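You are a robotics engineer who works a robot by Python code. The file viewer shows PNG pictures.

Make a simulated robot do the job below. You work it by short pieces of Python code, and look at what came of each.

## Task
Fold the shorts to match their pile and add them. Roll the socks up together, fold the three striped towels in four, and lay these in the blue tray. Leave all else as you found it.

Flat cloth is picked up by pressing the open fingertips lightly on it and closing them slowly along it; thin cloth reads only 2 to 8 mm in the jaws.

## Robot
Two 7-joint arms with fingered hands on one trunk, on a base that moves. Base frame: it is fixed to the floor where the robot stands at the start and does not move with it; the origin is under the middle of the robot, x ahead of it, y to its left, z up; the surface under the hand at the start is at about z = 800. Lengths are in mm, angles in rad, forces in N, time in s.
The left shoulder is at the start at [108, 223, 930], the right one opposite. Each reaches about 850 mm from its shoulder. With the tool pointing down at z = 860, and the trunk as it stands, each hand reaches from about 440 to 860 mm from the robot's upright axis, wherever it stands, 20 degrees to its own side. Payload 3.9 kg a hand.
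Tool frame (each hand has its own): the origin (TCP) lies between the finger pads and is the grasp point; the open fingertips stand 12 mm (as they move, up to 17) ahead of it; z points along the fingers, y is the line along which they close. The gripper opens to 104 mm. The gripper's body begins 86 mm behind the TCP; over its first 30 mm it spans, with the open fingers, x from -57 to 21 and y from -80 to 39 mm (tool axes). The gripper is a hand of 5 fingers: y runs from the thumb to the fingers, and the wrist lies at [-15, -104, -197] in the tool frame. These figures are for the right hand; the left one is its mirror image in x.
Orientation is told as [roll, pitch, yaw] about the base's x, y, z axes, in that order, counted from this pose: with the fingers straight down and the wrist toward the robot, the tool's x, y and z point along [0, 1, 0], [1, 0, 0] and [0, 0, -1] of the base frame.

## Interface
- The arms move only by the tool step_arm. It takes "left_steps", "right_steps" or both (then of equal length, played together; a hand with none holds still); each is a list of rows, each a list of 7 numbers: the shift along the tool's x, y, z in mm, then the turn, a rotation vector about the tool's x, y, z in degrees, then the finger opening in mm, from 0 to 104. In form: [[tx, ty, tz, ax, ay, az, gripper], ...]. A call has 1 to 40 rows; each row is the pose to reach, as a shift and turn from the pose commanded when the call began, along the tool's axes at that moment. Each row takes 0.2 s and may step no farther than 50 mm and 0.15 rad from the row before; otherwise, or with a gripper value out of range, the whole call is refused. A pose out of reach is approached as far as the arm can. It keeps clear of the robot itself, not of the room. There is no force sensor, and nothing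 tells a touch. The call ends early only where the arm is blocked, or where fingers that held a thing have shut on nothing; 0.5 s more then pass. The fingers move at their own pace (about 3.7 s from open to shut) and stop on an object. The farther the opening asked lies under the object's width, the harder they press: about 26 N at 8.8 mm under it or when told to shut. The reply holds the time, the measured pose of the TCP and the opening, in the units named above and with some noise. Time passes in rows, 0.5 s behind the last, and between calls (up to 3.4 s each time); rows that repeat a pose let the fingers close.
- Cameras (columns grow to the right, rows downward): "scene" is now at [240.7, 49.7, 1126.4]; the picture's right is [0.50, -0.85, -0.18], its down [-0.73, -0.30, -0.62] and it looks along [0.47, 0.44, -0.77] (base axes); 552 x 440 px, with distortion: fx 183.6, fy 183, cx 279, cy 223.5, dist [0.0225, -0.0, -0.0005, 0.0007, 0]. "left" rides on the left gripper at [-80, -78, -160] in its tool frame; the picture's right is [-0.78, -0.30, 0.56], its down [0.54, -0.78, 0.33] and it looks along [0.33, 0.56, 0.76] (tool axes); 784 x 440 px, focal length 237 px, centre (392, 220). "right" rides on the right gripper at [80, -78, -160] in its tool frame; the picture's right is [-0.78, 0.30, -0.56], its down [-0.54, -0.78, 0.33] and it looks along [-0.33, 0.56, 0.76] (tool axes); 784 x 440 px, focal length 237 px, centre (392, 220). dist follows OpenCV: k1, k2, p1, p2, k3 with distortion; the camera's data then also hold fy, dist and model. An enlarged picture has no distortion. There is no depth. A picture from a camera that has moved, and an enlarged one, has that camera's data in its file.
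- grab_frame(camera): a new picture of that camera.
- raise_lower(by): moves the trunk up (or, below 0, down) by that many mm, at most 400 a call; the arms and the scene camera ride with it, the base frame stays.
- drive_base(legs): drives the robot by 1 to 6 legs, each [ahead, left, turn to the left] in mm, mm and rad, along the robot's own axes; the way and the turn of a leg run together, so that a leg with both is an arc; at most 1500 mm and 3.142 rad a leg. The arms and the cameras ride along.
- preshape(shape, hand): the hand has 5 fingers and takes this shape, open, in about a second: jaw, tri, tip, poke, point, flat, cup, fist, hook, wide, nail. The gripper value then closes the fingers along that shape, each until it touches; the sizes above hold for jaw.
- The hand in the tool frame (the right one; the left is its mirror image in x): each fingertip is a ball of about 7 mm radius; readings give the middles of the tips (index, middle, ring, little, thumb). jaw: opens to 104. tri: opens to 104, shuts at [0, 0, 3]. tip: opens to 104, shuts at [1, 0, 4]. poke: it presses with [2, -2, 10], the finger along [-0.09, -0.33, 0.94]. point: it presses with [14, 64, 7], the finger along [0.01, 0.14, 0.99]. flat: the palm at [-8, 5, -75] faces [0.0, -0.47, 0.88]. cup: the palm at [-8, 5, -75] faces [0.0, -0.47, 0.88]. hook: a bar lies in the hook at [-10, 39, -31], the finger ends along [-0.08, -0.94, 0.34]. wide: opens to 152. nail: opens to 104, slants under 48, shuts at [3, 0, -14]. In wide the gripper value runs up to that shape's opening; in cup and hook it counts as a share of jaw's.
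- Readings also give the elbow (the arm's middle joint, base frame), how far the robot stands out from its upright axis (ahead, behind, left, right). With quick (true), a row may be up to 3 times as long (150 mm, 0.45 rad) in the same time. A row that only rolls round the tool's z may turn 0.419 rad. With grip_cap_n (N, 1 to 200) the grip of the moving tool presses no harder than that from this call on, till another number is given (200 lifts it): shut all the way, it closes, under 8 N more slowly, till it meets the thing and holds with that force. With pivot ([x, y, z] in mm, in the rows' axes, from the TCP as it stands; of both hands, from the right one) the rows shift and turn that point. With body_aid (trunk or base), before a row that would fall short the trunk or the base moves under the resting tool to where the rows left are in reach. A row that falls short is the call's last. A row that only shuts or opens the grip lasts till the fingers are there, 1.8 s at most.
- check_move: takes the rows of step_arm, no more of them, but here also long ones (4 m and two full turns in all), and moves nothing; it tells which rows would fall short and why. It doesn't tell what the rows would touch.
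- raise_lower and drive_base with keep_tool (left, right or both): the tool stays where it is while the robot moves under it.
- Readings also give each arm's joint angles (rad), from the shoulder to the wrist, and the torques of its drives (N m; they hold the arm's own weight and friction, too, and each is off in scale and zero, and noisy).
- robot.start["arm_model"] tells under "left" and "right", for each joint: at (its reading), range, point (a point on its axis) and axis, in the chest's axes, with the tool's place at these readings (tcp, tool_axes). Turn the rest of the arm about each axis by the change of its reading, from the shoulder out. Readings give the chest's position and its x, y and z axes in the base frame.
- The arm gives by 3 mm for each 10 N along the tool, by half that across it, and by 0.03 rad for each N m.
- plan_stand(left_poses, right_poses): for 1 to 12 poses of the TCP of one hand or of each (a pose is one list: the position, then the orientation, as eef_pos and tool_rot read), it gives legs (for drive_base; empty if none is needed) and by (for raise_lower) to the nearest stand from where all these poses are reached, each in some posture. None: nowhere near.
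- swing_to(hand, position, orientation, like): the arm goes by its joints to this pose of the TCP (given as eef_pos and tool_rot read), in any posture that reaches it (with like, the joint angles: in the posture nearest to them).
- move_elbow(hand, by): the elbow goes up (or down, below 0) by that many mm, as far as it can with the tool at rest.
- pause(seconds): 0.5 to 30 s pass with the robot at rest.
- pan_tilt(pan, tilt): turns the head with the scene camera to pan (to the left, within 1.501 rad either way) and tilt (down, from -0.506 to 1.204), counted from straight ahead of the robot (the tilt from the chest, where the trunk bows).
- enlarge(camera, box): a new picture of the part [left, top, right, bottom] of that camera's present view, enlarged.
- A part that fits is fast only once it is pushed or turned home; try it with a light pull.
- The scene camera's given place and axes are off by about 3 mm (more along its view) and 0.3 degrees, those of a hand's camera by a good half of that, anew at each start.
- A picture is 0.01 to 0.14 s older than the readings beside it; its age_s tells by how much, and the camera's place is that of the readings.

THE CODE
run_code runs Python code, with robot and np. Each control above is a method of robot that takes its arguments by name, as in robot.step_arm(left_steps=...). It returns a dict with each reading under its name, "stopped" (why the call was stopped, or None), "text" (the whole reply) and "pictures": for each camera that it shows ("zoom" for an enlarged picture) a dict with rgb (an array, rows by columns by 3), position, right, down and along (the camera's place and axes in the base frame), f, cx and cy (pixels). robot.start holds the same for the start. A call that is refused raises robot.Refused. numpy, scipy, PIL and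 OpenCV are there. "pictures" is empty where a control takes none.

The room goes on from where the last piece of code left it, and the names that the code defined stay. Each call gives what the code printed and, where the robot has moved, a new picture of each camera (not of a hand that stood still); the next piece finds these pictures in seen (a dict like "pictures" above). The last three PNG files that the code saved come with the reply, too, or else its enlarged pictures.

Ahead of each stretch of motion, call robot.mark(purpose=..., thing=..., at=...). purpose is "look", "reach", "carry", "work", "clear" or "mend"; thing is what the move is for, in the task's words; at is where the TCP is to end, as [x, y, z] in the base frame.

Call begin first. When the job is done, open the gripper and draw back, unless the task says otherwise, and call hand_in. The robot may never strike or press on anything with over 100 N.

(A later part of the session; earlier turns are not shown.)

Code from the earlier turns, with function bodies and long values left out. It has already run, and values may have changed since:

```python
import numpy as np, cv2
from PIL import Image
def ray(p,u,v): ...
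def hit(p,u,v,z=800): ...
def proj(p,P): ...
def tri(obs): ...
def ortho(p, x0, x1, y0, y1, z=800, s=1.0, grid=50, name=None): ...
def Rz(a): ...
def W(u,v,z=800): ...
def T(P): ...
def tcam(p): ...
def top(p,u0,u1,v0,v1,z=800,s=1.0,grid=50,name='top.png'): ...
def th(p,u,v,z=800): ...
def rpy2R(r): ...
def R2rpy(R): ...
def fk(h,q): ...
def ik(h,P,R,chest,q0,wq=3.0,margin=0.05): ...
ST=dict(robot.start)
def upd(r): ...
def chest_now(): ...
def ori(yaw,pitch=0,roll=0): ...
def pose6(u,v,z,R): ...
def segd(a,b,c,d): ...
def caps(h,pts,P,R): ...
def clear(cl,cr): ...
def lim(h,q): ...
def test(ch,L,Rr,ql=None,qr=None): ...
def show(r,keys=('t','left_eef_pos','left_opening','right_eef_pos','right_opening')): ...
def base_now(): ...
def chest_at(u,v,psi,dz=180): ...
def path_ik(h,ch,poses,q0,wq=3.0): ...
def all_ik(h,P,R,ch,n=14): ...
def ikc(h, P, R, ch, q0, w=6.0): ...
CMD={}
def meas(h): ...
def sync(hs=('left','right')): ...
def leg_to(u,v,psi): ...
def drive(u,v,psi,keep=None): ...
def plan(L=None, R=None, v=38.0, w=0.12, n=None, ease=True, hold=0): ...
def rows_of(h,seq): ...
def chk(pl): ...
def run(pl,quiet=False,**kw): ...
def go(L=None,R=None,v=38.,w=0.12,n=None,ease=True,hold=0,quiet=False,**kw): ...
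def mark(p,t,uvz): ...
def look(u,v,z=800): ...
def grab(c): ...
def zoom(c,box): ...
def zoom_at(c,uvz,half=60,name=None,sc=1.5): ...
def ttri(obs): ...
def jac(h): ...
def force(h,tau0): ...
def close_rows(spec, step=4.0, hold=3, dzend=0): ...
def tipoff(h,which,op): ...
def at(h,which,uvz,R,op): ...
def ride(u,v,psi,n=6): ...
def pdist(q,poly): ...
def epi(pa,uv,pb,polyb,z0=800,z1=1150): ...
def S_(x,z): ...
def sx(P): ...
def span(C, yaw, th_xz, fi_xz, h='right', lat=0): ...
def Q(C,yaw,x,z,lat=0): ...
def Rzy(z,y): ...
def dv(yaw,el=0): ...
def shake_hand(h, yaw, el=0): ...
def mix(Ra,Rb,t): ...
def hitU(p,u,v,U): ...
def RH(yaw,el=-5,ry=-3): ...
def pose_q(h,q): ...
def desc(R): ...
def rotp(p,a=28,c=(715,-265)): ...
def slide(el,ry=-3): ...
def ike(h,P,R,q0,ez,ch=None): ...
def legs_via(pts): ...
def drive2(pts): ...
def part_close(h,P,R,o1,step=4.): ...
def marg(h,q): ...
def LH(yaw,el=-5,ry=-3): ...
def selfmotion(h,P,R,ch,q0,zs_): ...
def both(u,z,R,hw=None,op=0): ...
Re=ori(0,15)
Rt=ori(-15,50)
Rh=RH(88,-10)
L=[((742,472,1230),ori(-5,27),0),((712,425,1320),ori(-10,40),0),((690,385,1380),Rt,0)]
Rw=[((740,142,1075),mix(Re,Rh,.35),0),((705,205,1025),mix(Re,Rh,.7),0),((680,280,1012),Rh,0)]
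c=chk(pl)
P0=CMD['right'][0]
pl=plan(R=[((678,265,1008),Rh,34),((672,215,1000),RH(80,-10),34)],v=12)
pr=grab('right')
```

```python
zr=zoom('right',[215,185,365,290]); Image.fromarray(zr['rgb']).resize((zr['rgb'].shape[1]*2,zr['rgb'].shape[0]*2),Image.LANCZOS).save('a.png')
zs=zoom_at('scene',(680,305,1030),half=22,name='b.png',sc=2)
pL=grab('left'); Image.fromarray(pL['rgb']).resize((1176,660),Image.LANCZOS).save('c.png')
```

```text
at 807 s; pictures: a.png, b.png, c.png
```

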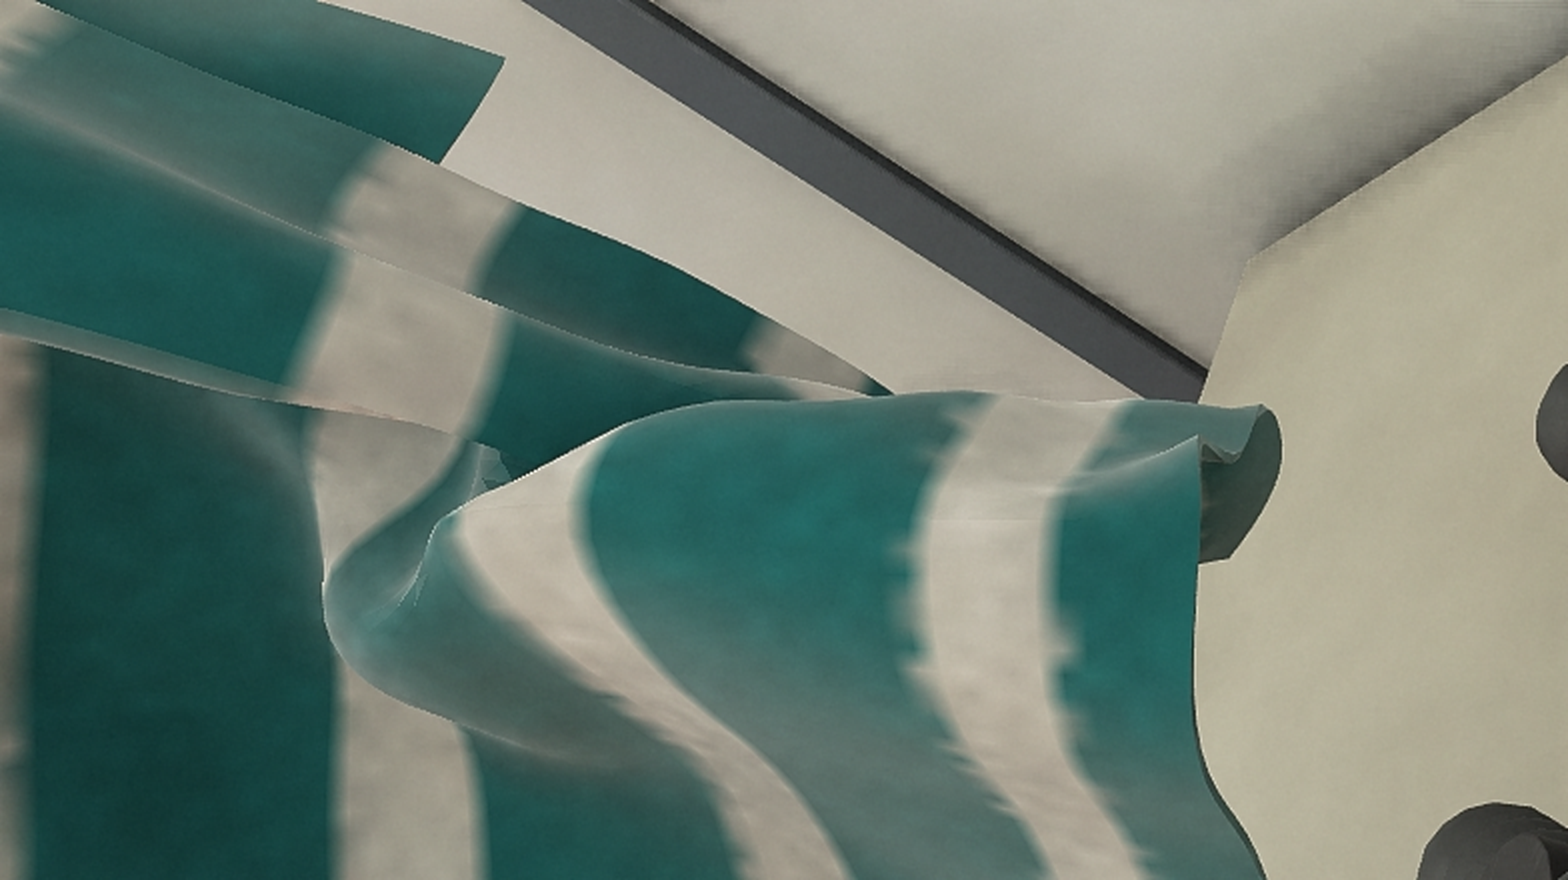

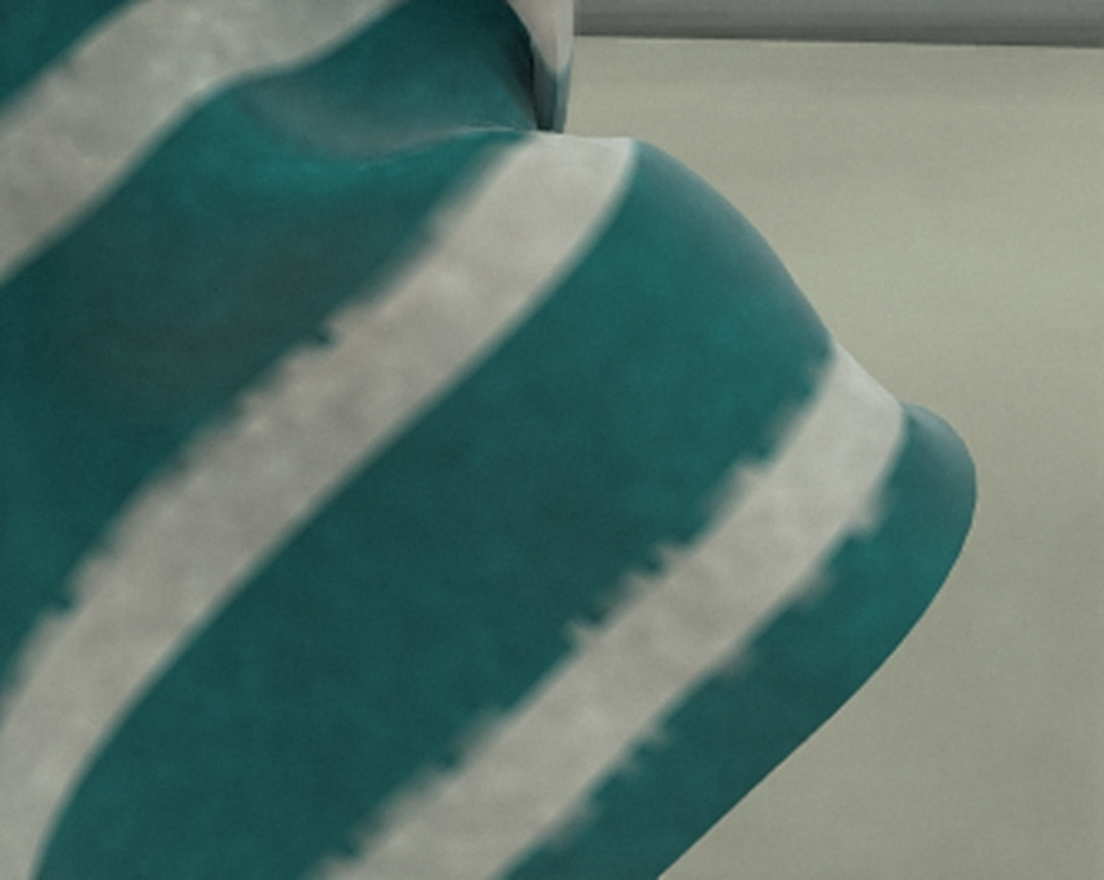

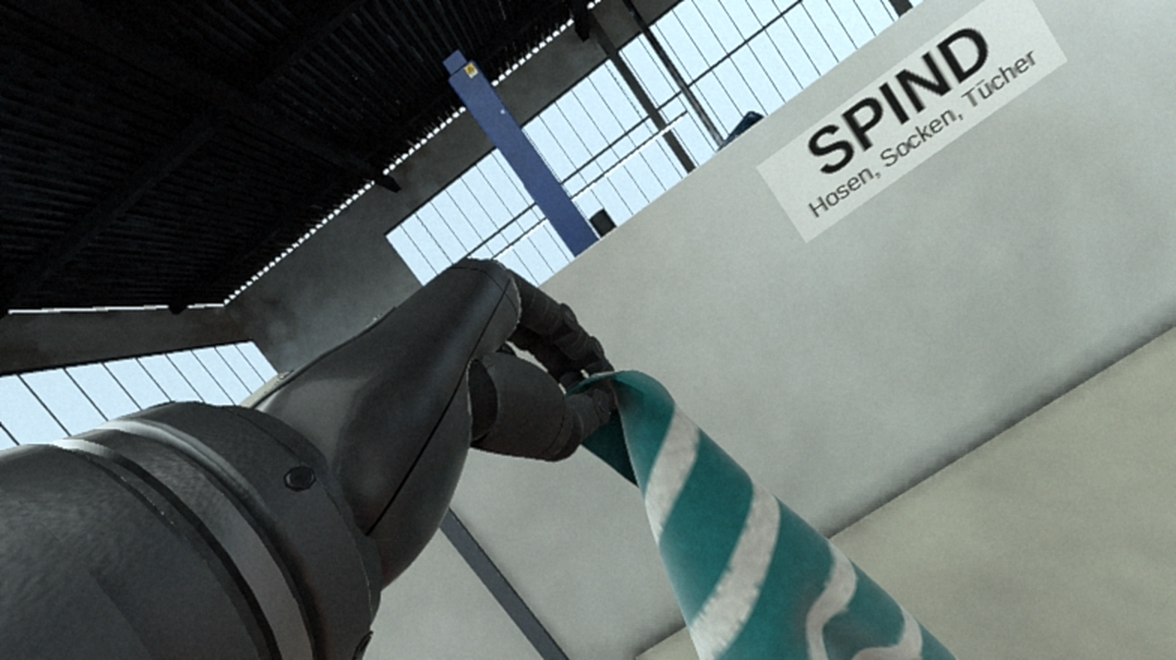

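```python
mark('mend','teal striped towel',(690,385,1380))
seq=[]
zs_=[1410,1440,1330,1430,1325,1430,1325,1400,1380,1380]
for i,z in enumerate(zs_):
    seq.append((W(690,385,z),ori(-15-60*(i+1)/len(zs_),50-6*(i+1)/len(zs_)),0))
c=robot.check_move(left_steps=rows_of('left',seq)); print(c['text'][:300])
if 'short' not in c['text']: run({'left':seq},quick=True)
```

```text
every row is in reach
left fingertips at the last pose, as now bent (base frame): [[487.0, 611.0, 1384.0], [498.0, 623.0, 1383.0], [510.0, 637.0, 1383.0], [518.0, 652.0, 1393.0], [485.0, 623.0, 1377.0]]
t=810.0 | L [ 688.9  384.7 1381.1] op 3.6 | R [ 671.5  216.8 1001.1] op 33.4
    left meas-cmd [-1.1 -0.3  1.1] rot [ 0.3 -0.2 -0.3] q [1.981, 0.398, -0.923, 0.735, 2.236, -1.302, -0.719] elbow [ 423.1  640.  1252. ]
at 810 s; pictures: scene, left
```

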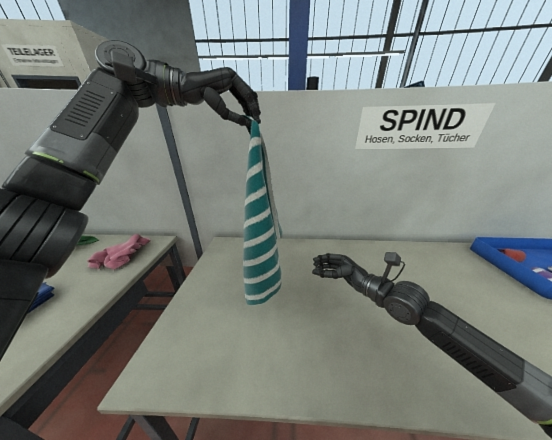

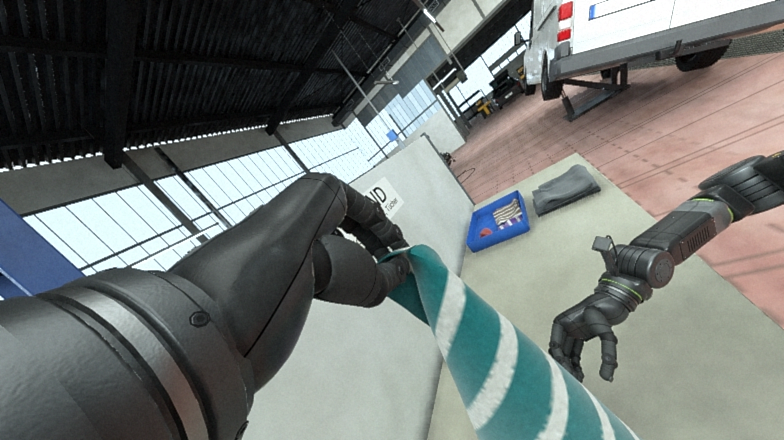

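```python
zs=zoom_at('scene',(660,370,1020),half=60,name='b.png',sc=2)
pr=grab('right'); Image.fromarray(pr['rgb']).resize((1568,880),Image.LANCZOS).save('a.png')
```

```text
at 813 s; pictures: b.png, a.png
```

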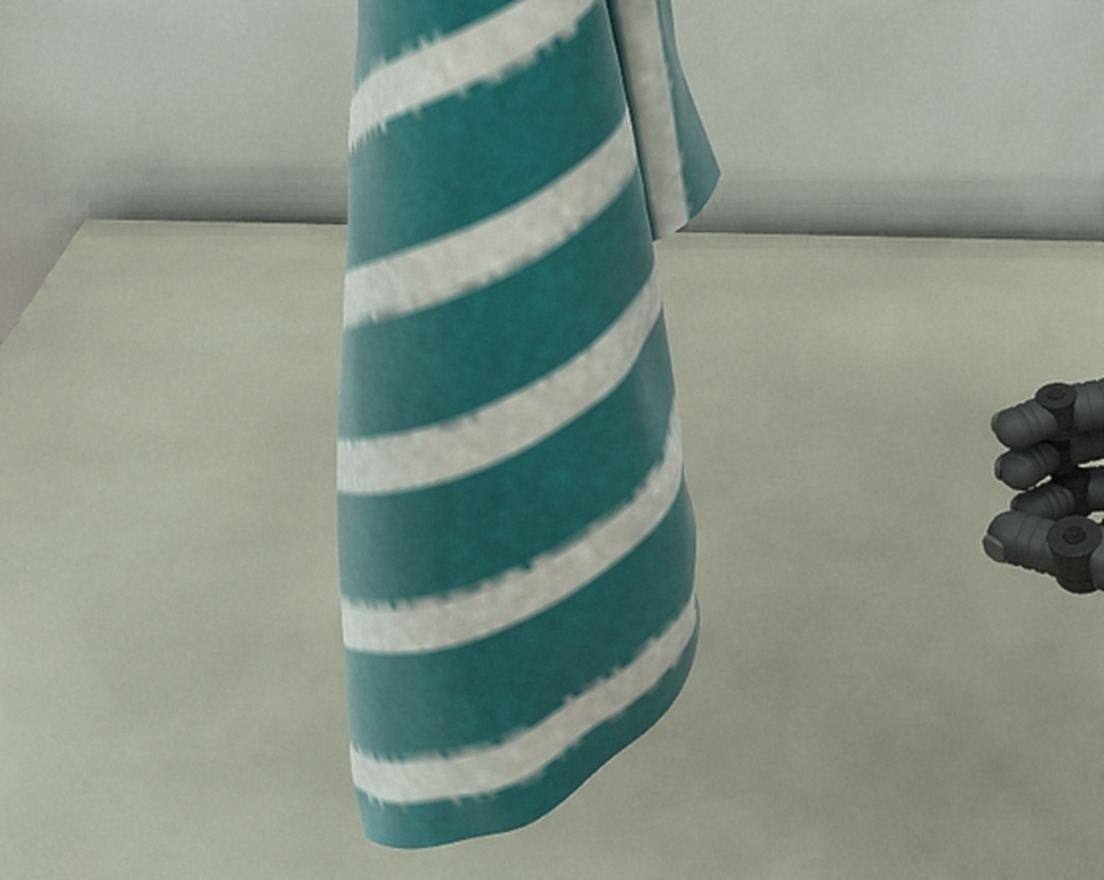

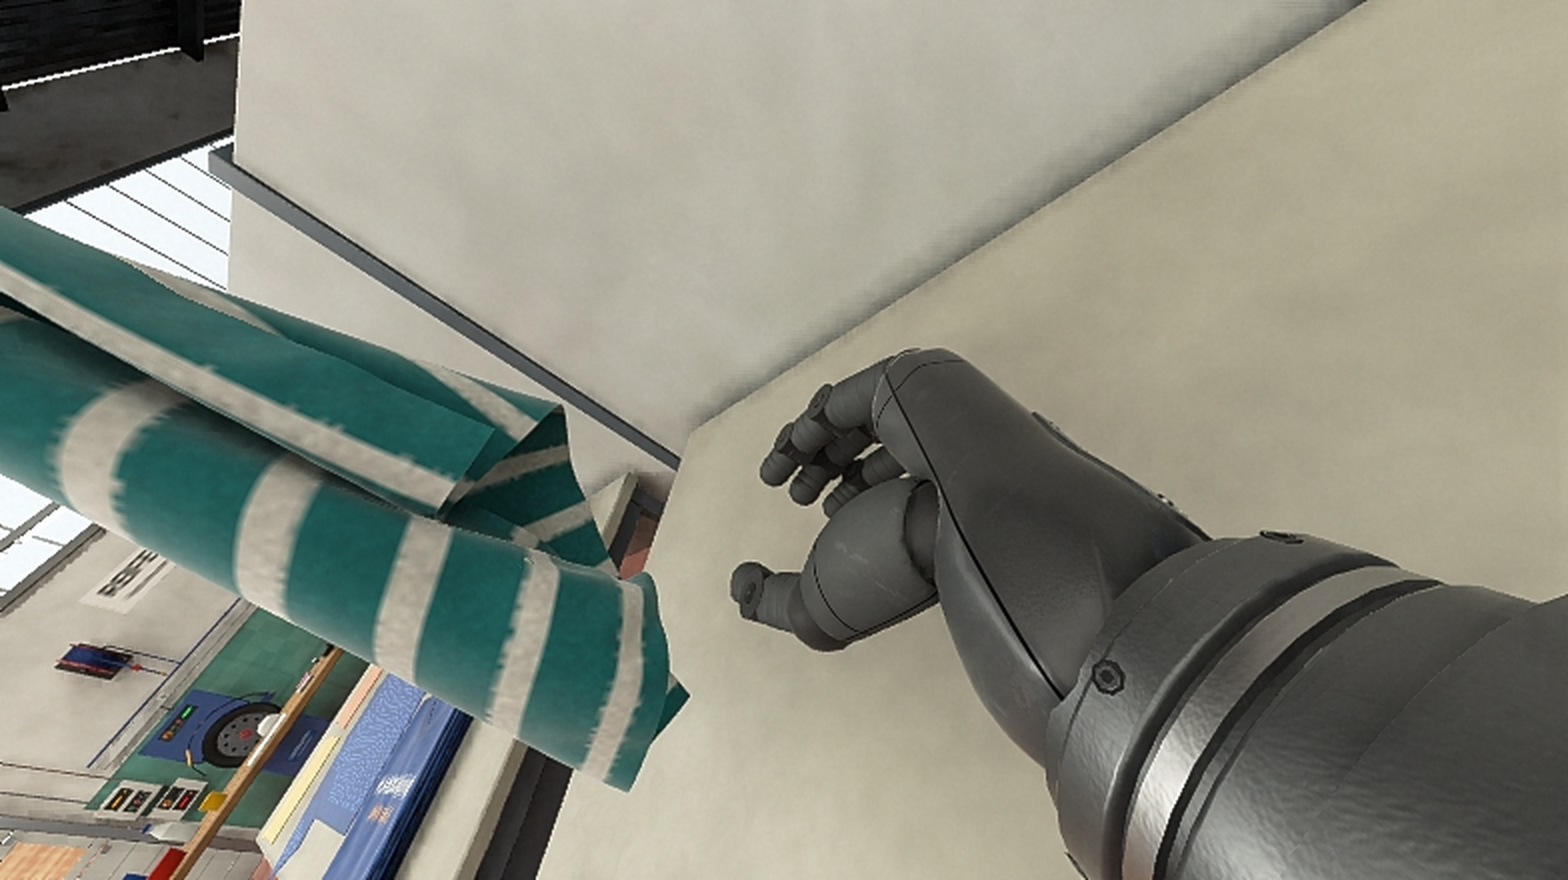

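```python
zr=zoom('right',[200,190,380,400]); Image.fromarray(zr['rgb']).resize((zr['rgb'].shape[1]*2,zr['rgb'].shape[0]*2),Image.LANCZOS).save('a.png')
zr2=zoom('right',[245,245,345,315]); Image.fromarray(zr2['rgb']).resize((zr2['rgb'].shape[1]*2,zr2['rgb'].shape[0]*2),Image.LANCZOS).save('b.png')
print(ttri([(zs,720/2,174/2),(pr,494/2,429/2)]))
print(ttri([(zs,385/2,845/2),(pr,628/2,790/2)]))
print(ttri([(zs,700/2,630/2),(pr,650/2,575/2)]))
```

```text
(array([ 706.7,  318.1, 1098.5]), array([0.3, 0.3]))
(array([591. , 420.2, 913.4]), array([1.7, 1.7]))
(array([661.8, 323.1, 976.5]), array([24.4, 24.4]))
at 813 s; pictures: a.png, b.png
```

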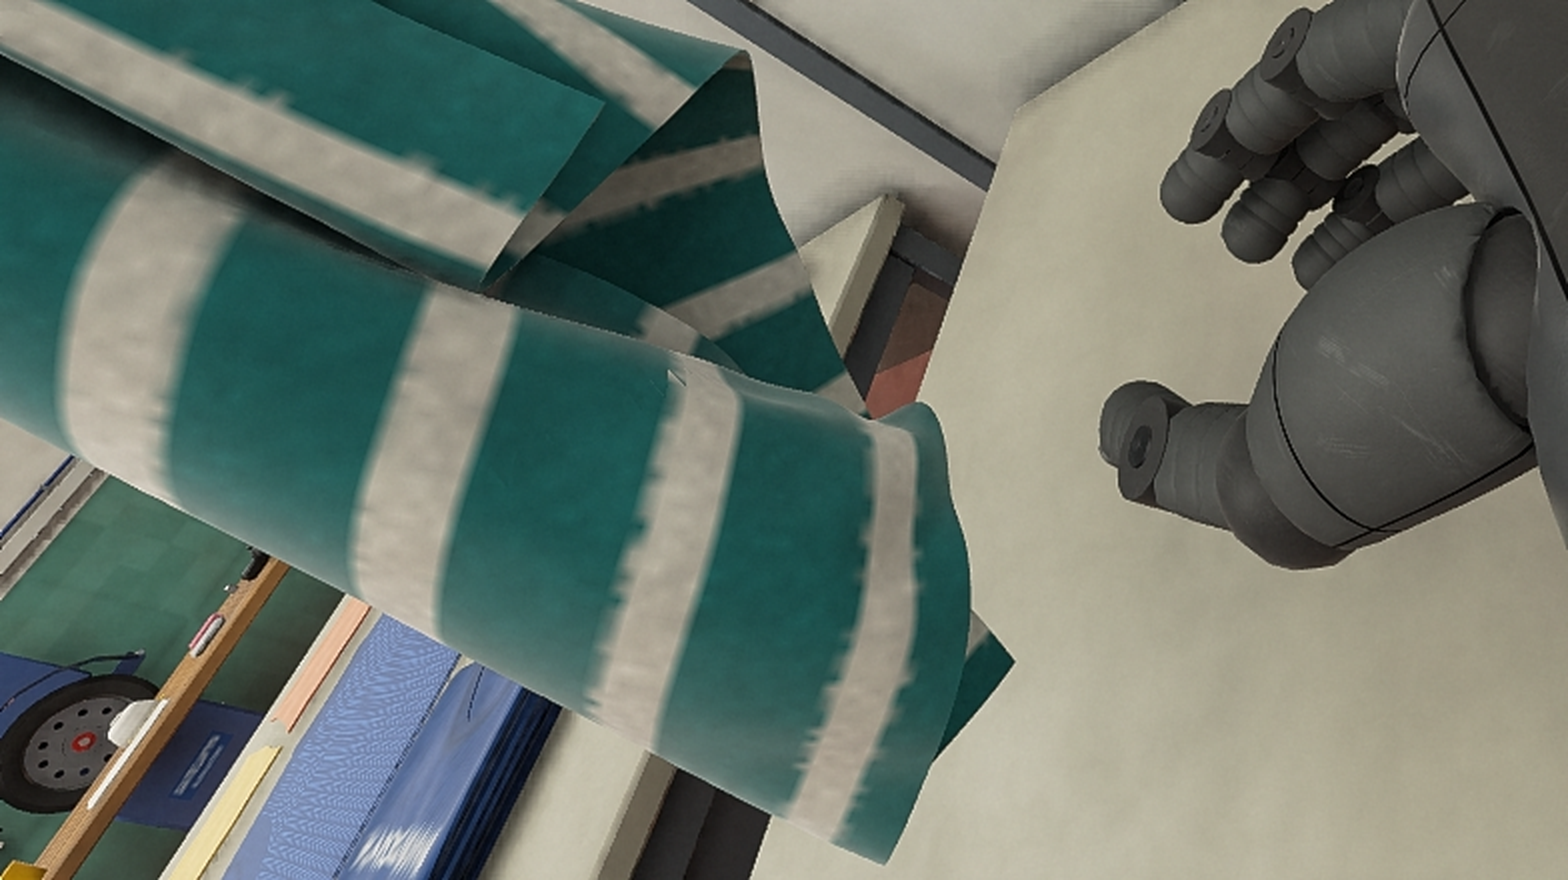

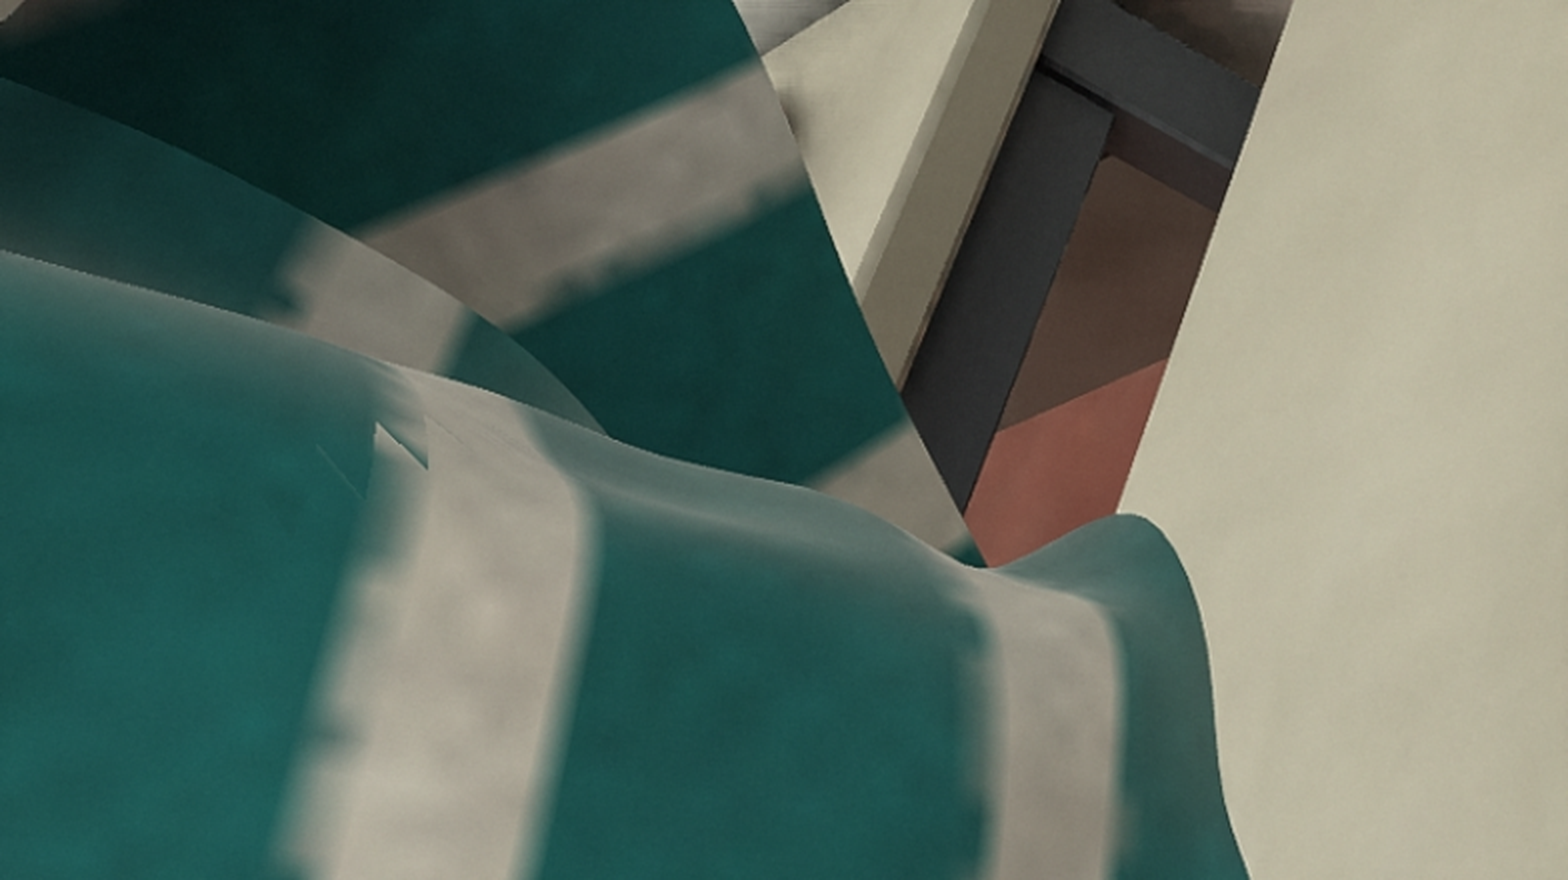

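```python
mark('mend','teal striped towel',(610,380,1375))
pts=[(675,385,1385),(660,384,1420),(645,383,1300),(635,382,1425),(625,381,1295),(618,380,1425),(612,380,1295),(610,380,1410),(610,380,1375),(610,380,1375)]
seq=[(W(*p),ori(-75-40*min(1,(i+1)/8),44-4*min(1,(i+1)/8)),0) for i,p in enumerate(pts)]
c=robot.check_move(left_steps=rows_of('left',seq)); print(c['text'][:300])
if 'short' not in c['text']: run({'left':seq},quick=True)
```

```text
left hand would fall short: row 4, 6, 7, 8, 9, 10 (row 4: the arm is stretched; short by 24.0 mm and 0.017 rad; the last pose is in reach with the trunk moved by 100.0 mm; with body_aid the robot looks for a place from which the rows are in reach)
left fingertips at the last pose, as now bent (base
at 813 s; pictures: scene
```

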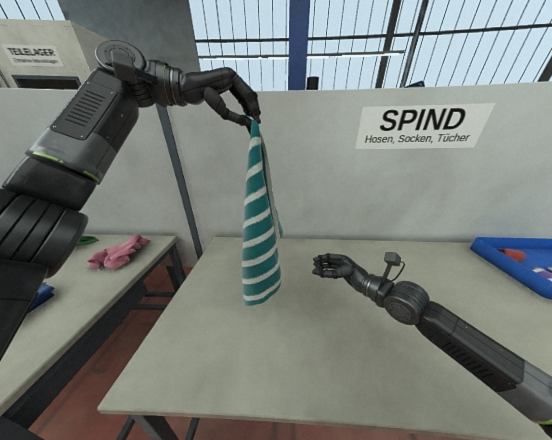

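```python
zs=zoom_at('scene',(600,375,1020),half=65,name='b.png',sc=2)
pr=grab('right'); Image.fromarray(pr['rgb']).resize((1568,880),Image.LANCZOS).save('a.png')
```

```text
at 813 s; pictures: b.png, a.png
```

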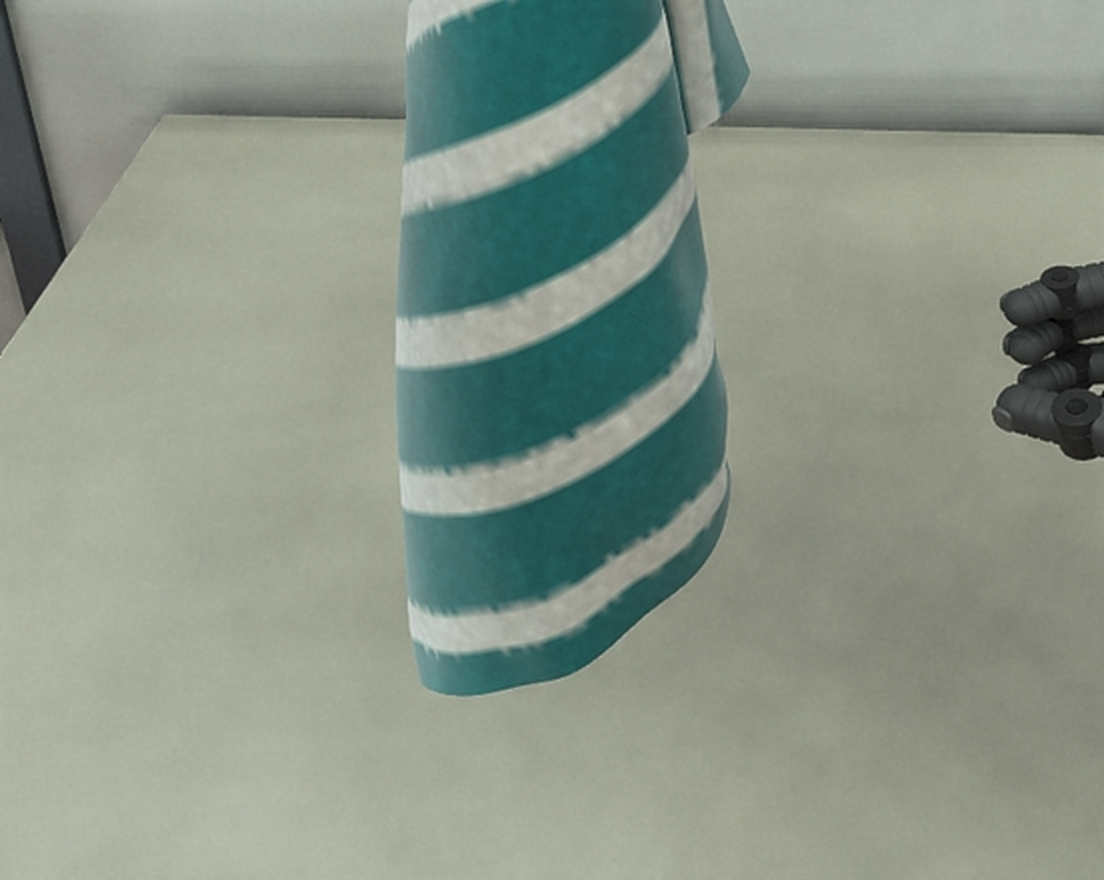

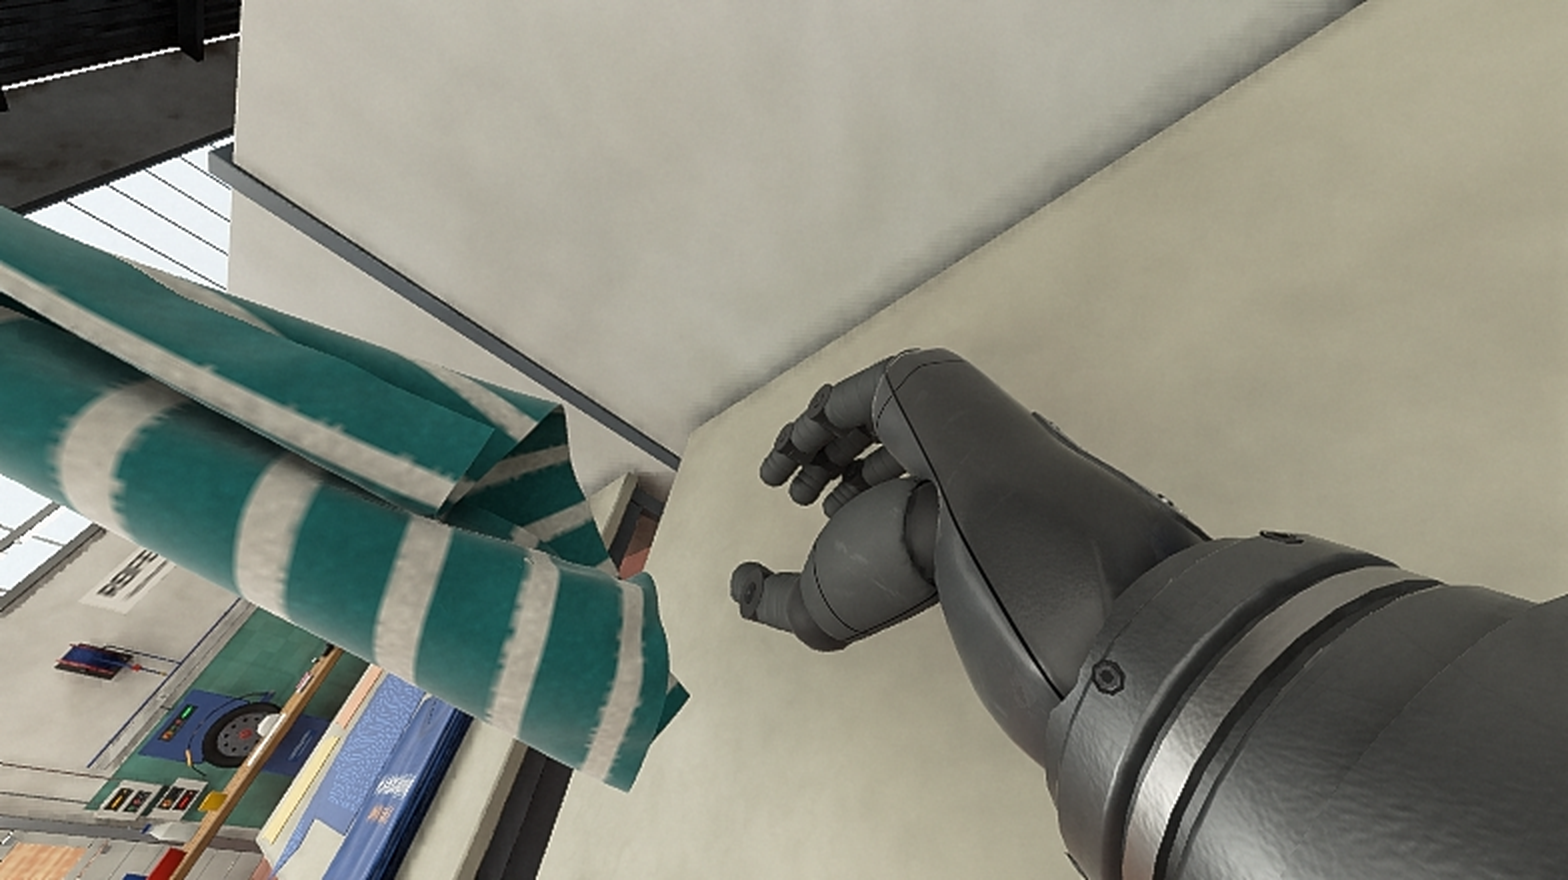

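```python
pts=[(650,390,1380),(620,395,1410),(595,400,1305),(575,400,1415),(562,400,1300),(555,400,1415),(552,400,1300),(550,400,1400),(550,400,1375),(550,400,1375)]
seq=[(W(*p),ori(-75-42*min(1,(i+1)/8),44-4*min(1,(i+1)/8)),0) for i,p in enumerate(pts)]
c=robot.check_move(left_steps=rows_of('left',seq)); print(c['text'][:300])
if 'short' not in c['text']:
    mark('mend','teal striped towel',(550,400,1375)); run({'left':seq},quick=True)
```

```text
every row is in reach
left fingertips at the last pose, as now bent (base frame): [[345.0, 573.0, 1378.0], [361.0, 574.0, 1377.0], [379.0, 577.0, 1378.0], [394.0, 582.0, 1388.0], [351.0, 584.0, 1372.0]]
t=817.0 | L [ 548.9  400.  1375.4] op 3.6 | R [ 671.7  216.2 1000.7] op 33.4
    left meas-cmd [-1.1  0.   0.4] rot [ 0.1  0.3 -0.1] q [1.988, 0.293, -0.77, 0.618, 2.538, -1.922, -0.826] elbow [ 430.5  608.7 1259. ]
at 817 s; pictures: scene, left
```

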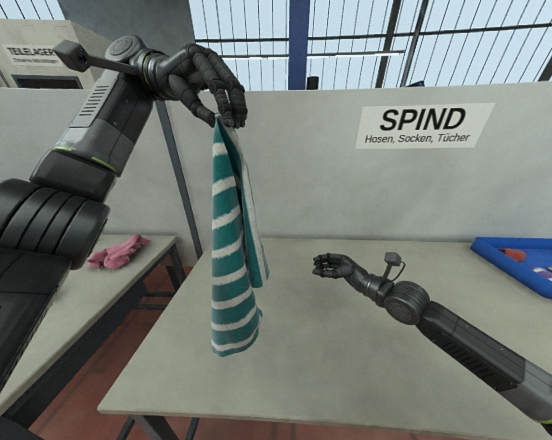

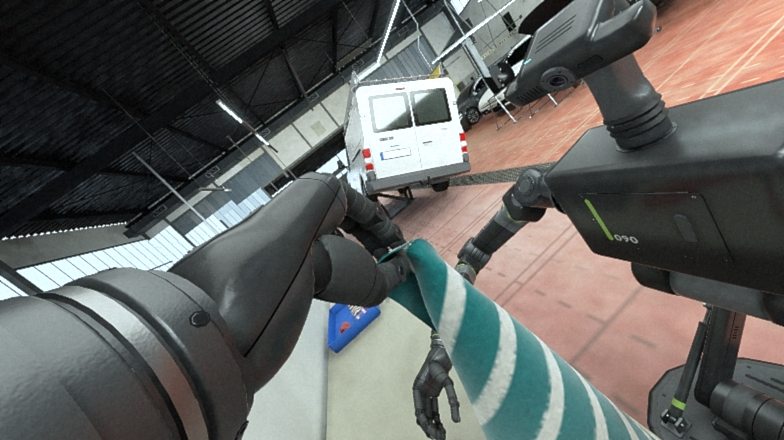

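```python
zs=zoom_at('scene',(540,390,1000),half=55,name='b.png',sc=2)
pr=grab('right'); Image.fromarray(pr['rgb']).resize((1176,660),Image.LANCZOS).save('c.png')
zr=zoom_at('right',(530,390,970),half=90,name='a.png',sc=2)
```

```text
at 821 s; pictures: b.png, c.png, a.png
```

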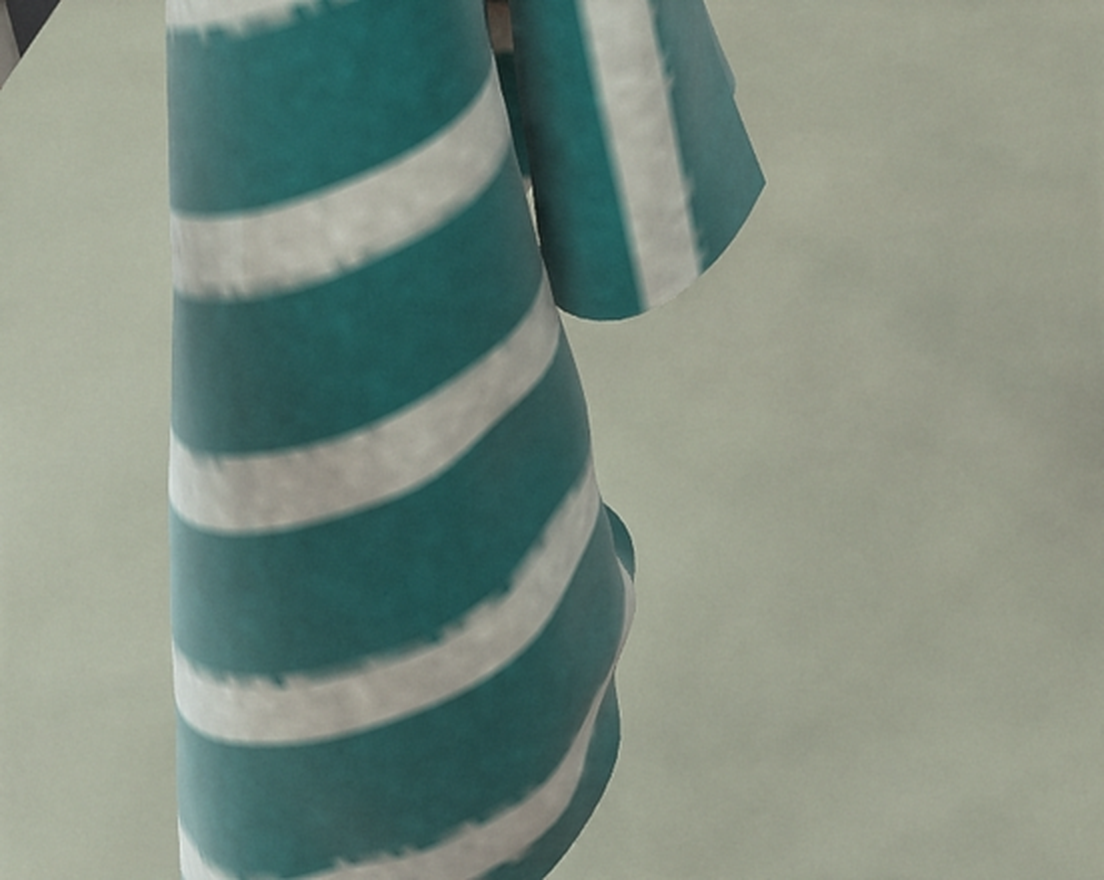

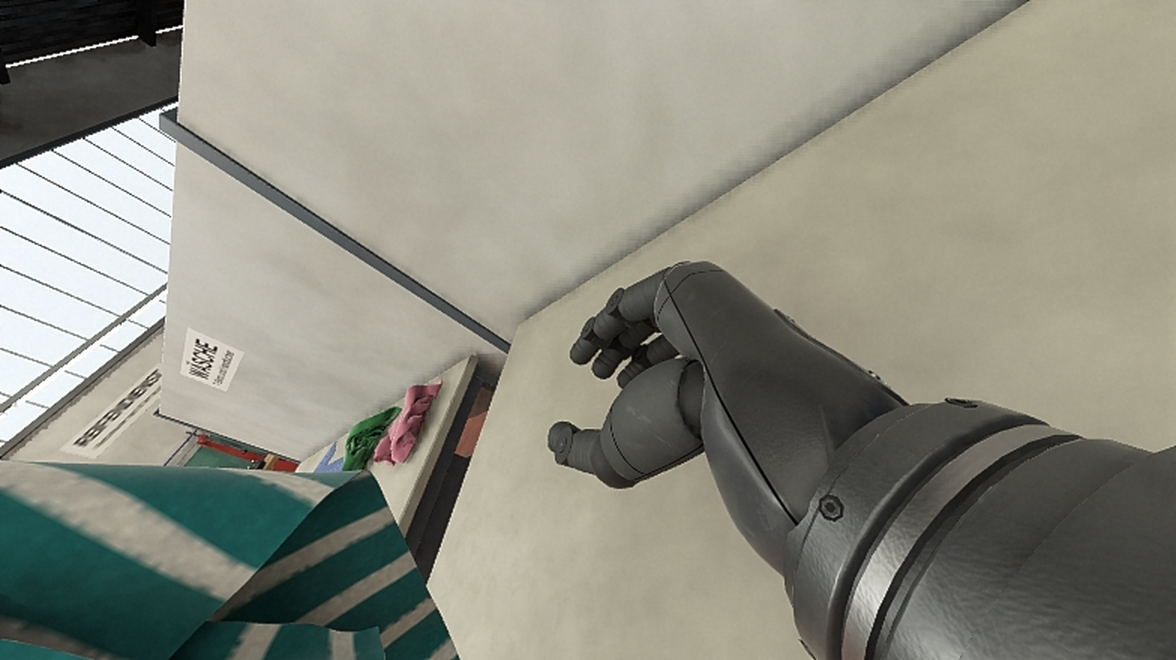

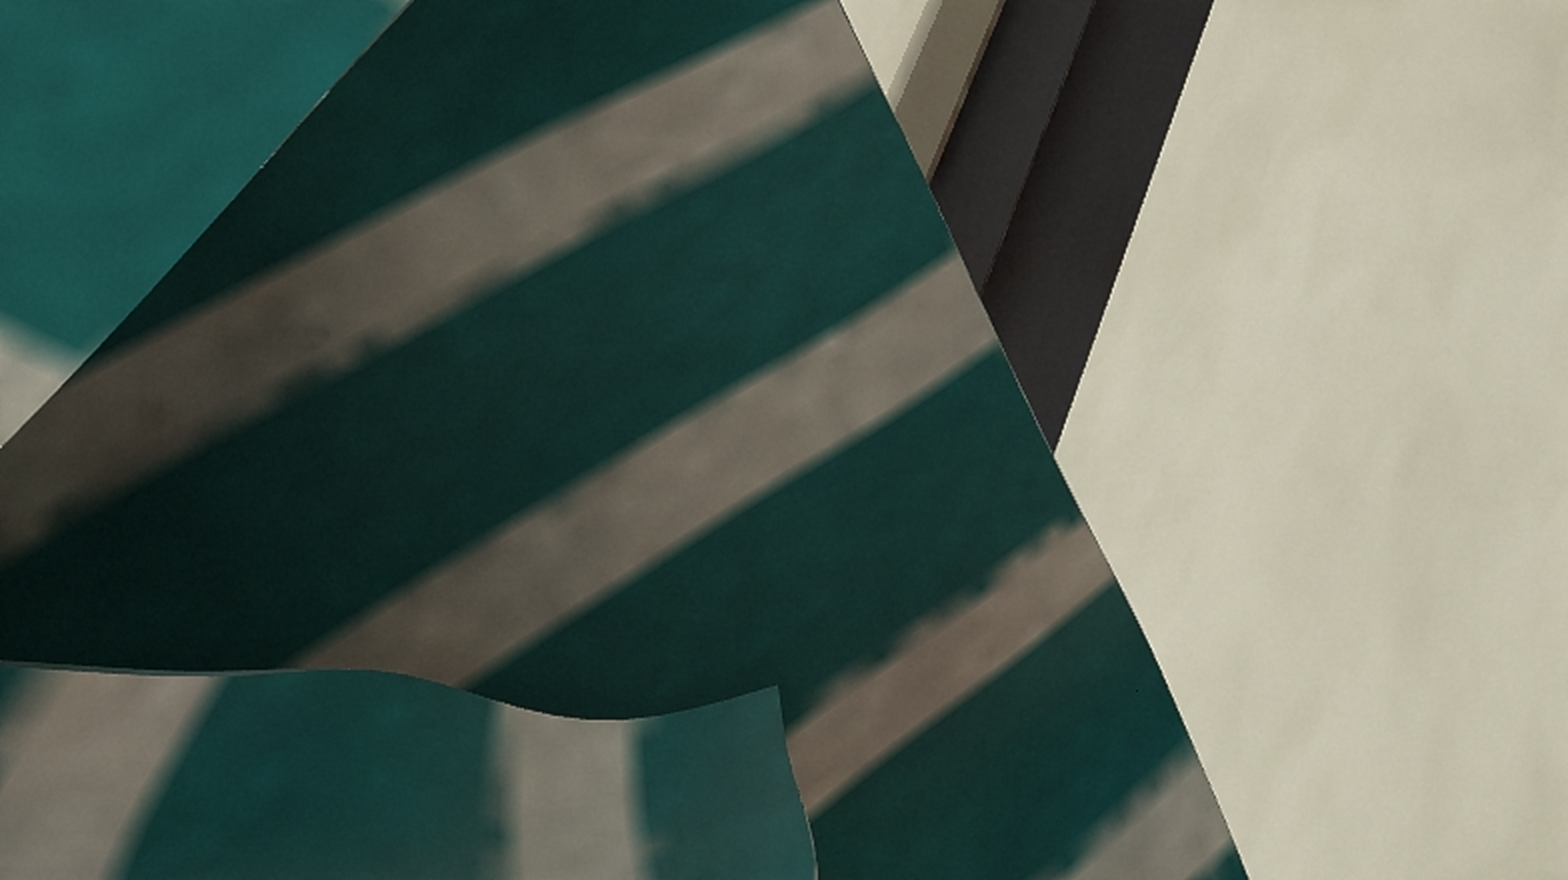

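```python
print(ttri([(zs,606/2,505/2),(zr,778/2,686/2)]),ttri([(zs,625/2,520/2),(zr,778/2,686/2)]))
print('B',ttri([(zs,765/2,182/2),(pr,0,427)]))
print(T(zr['position']))
for z in (960,970,980): print(z,th(zr,778/2,686/2,z),th(zr,636/2,718/2,z+14),th(zr,815/2,880/2,z-3))
ch=chest_now(); qr=np.array(ST['right_joint angles'])
for P in [(550,390,990),(500,330,990),(480,400,990)]:
  for yaw in (135,150,165):
    q,e,_=ikc('right',W(*P),RH(yaw,-8),ch,np.array([1.2,.6,-1.2,1.2,2.0,-1.0,0.8])); print(P,yaw,round(e,1),marg('right',q),np.round(q,2))
```

```text
(array([553.6, 384.6, 981.9]), array([11.8, 11.8])) (array([552. , 379.9, 982.2]), array([14.1, 14.1]))
B (array([ 535.3,  336.6, 1117.8]), array([18., 18.]))
[ 574.9   88.1 1111.3]
960 [559.2 459.7 960. ] [553.7 466.9 974. ] [543.  432.6 957. ]
970 [560.2 435.2 970. ] [555.2 439.3 984. ] [545.1 410.3 967. ]
980 [561.2 410.6 980. ] [556.8 411.7 994. ] [547.1 387.9 977. ]
(550, 390, 990) 135 0.0 (0.65, 2) [ 0.8  0.2 -0.7  1.4  1.9 -1.1  0.4]
(550, 390, 990) 150 0.1 (0.55, 2) [ 1.   0.1 -0.8  1.1  2.1 -1.4  0.2]
(550, 390, 990) 165 0.3 (0.3, 6) [ 1.2 -0.  -0.9  0.7  2.2 -1.7 -0. ]
(500, 330, 990) 135 0.0 (0.81, 2) [ 0.7  0.4 -0.6  1.7  1.9 -1.2  0.5]
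(500, 330, 990) 150 0.1 (0.61, 6) [ 0.9  0.3 -0.7  1.4  2.1 -1.4  0.3]
(500, 330, 990) 165 0.1 (0.39, 6) [ 1.   0.2 -0.9  1.2  2.3 -1.6  0.1]
(480, 400, 990) 135 0.0 (0.73, 2) [ 0.7  0.3 -0.7  1.7  1.8 -1.   0.6]
(480, 400, 990) 150 0.0 (0.64, 2) [ 0.9  0.2 -0.8  1.5  2.  -1.3  0.4]
(480, 400, 990) 165 0.1 (0.5, 6) [ 1.   0.1 -0.9  1.2  2.2 -1.5  0.2]
at 821 s; pictures: none, as the robot has not moved
```

```python
zr1=zr
pl=plan(R=[((665,275,998),RH(120,-9),34),((630,345,995),RH(158,-8),34)],v=20,w=0.10); c=chk(pl)
if 'short' not in c['text']:
    mark('mend','teal striped towel',(630,345,995)); run(pl)
    pr=grab('right'); Image.fromarray(pr['rgb']).resize((1176,660),Image.LANCZOS).save('c.png')
    zr=zoom_at('right',(550,415,985),half=70,name='a.png',sc=2)
    zs=zoom_at('scene',(560,390,985),half=40,name='b.png',sc=2)
```

```text
CHECK: right hand would fall short: row 16, 17 (row 16: the arm is stretched; short by 12.0 mm and 0.087 rad; the last pose is in reach with the trunk moved by -150.0 mm; with body_aid the robot looks for a place from which the rows are in reach)
right fingertips at the last pose, as now bent (base frame): [[441.0, 588.0, 1000.0], [444.0, 587.0, 983.0], [450.0, 586.0, 967.0], [464.0, 588.0, 954.0], [444.0, 538.0, 997.0]]
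at 821 s; pictures: scene
```

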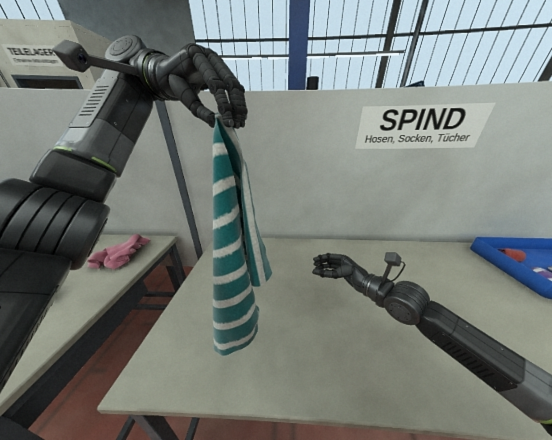

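```python
pl=plan(R=[((645,272,998),RH(120,-9),34),((595,340,995),RH(156,-8),34)],v=20,w=0.10); c=chk(pl)
if 'short' not in c['text']:
    mark('mend','teal striped towel',(595,340,995)); run(pl)
    pr=grab('right'); Image.fromarray(pr['rgb']).resize((1176,660),Image.LANCZOS).save('c.png')
    zr=zoom_at('right',(550,415,985),half=70,name='a.png',sc=2)
    zs=zoom_at('scene',(560,390,985),half=40,name='b.png',sc=2)
```

```text
CHECK: every row is in reach
right fingertips at the last pose, as now bent (base frame): [[412.0, 570.0, 1000.0], [414.0, 569.0, 983.0], [421.0, 568.0, 967.0], [435.0, 569.0, 954.0], [412.0, 520.0, 997.0]]
t=825.2 | L [ 549.6  401.9 1375.2] op 3.6 | R [595.5 341.8 995.5] op 33.4
    right meas-cmd [0.5 1.8 0.5] rot [-0.   0.  -0.2] q [1.246, 0.124, -0.932, 0.674, 2.306, -1.653, -0.035] elbow [ 445.8   56.7 1022. ]
at 825 s; pictures: scene, right, c.png, a.png, b.png
```

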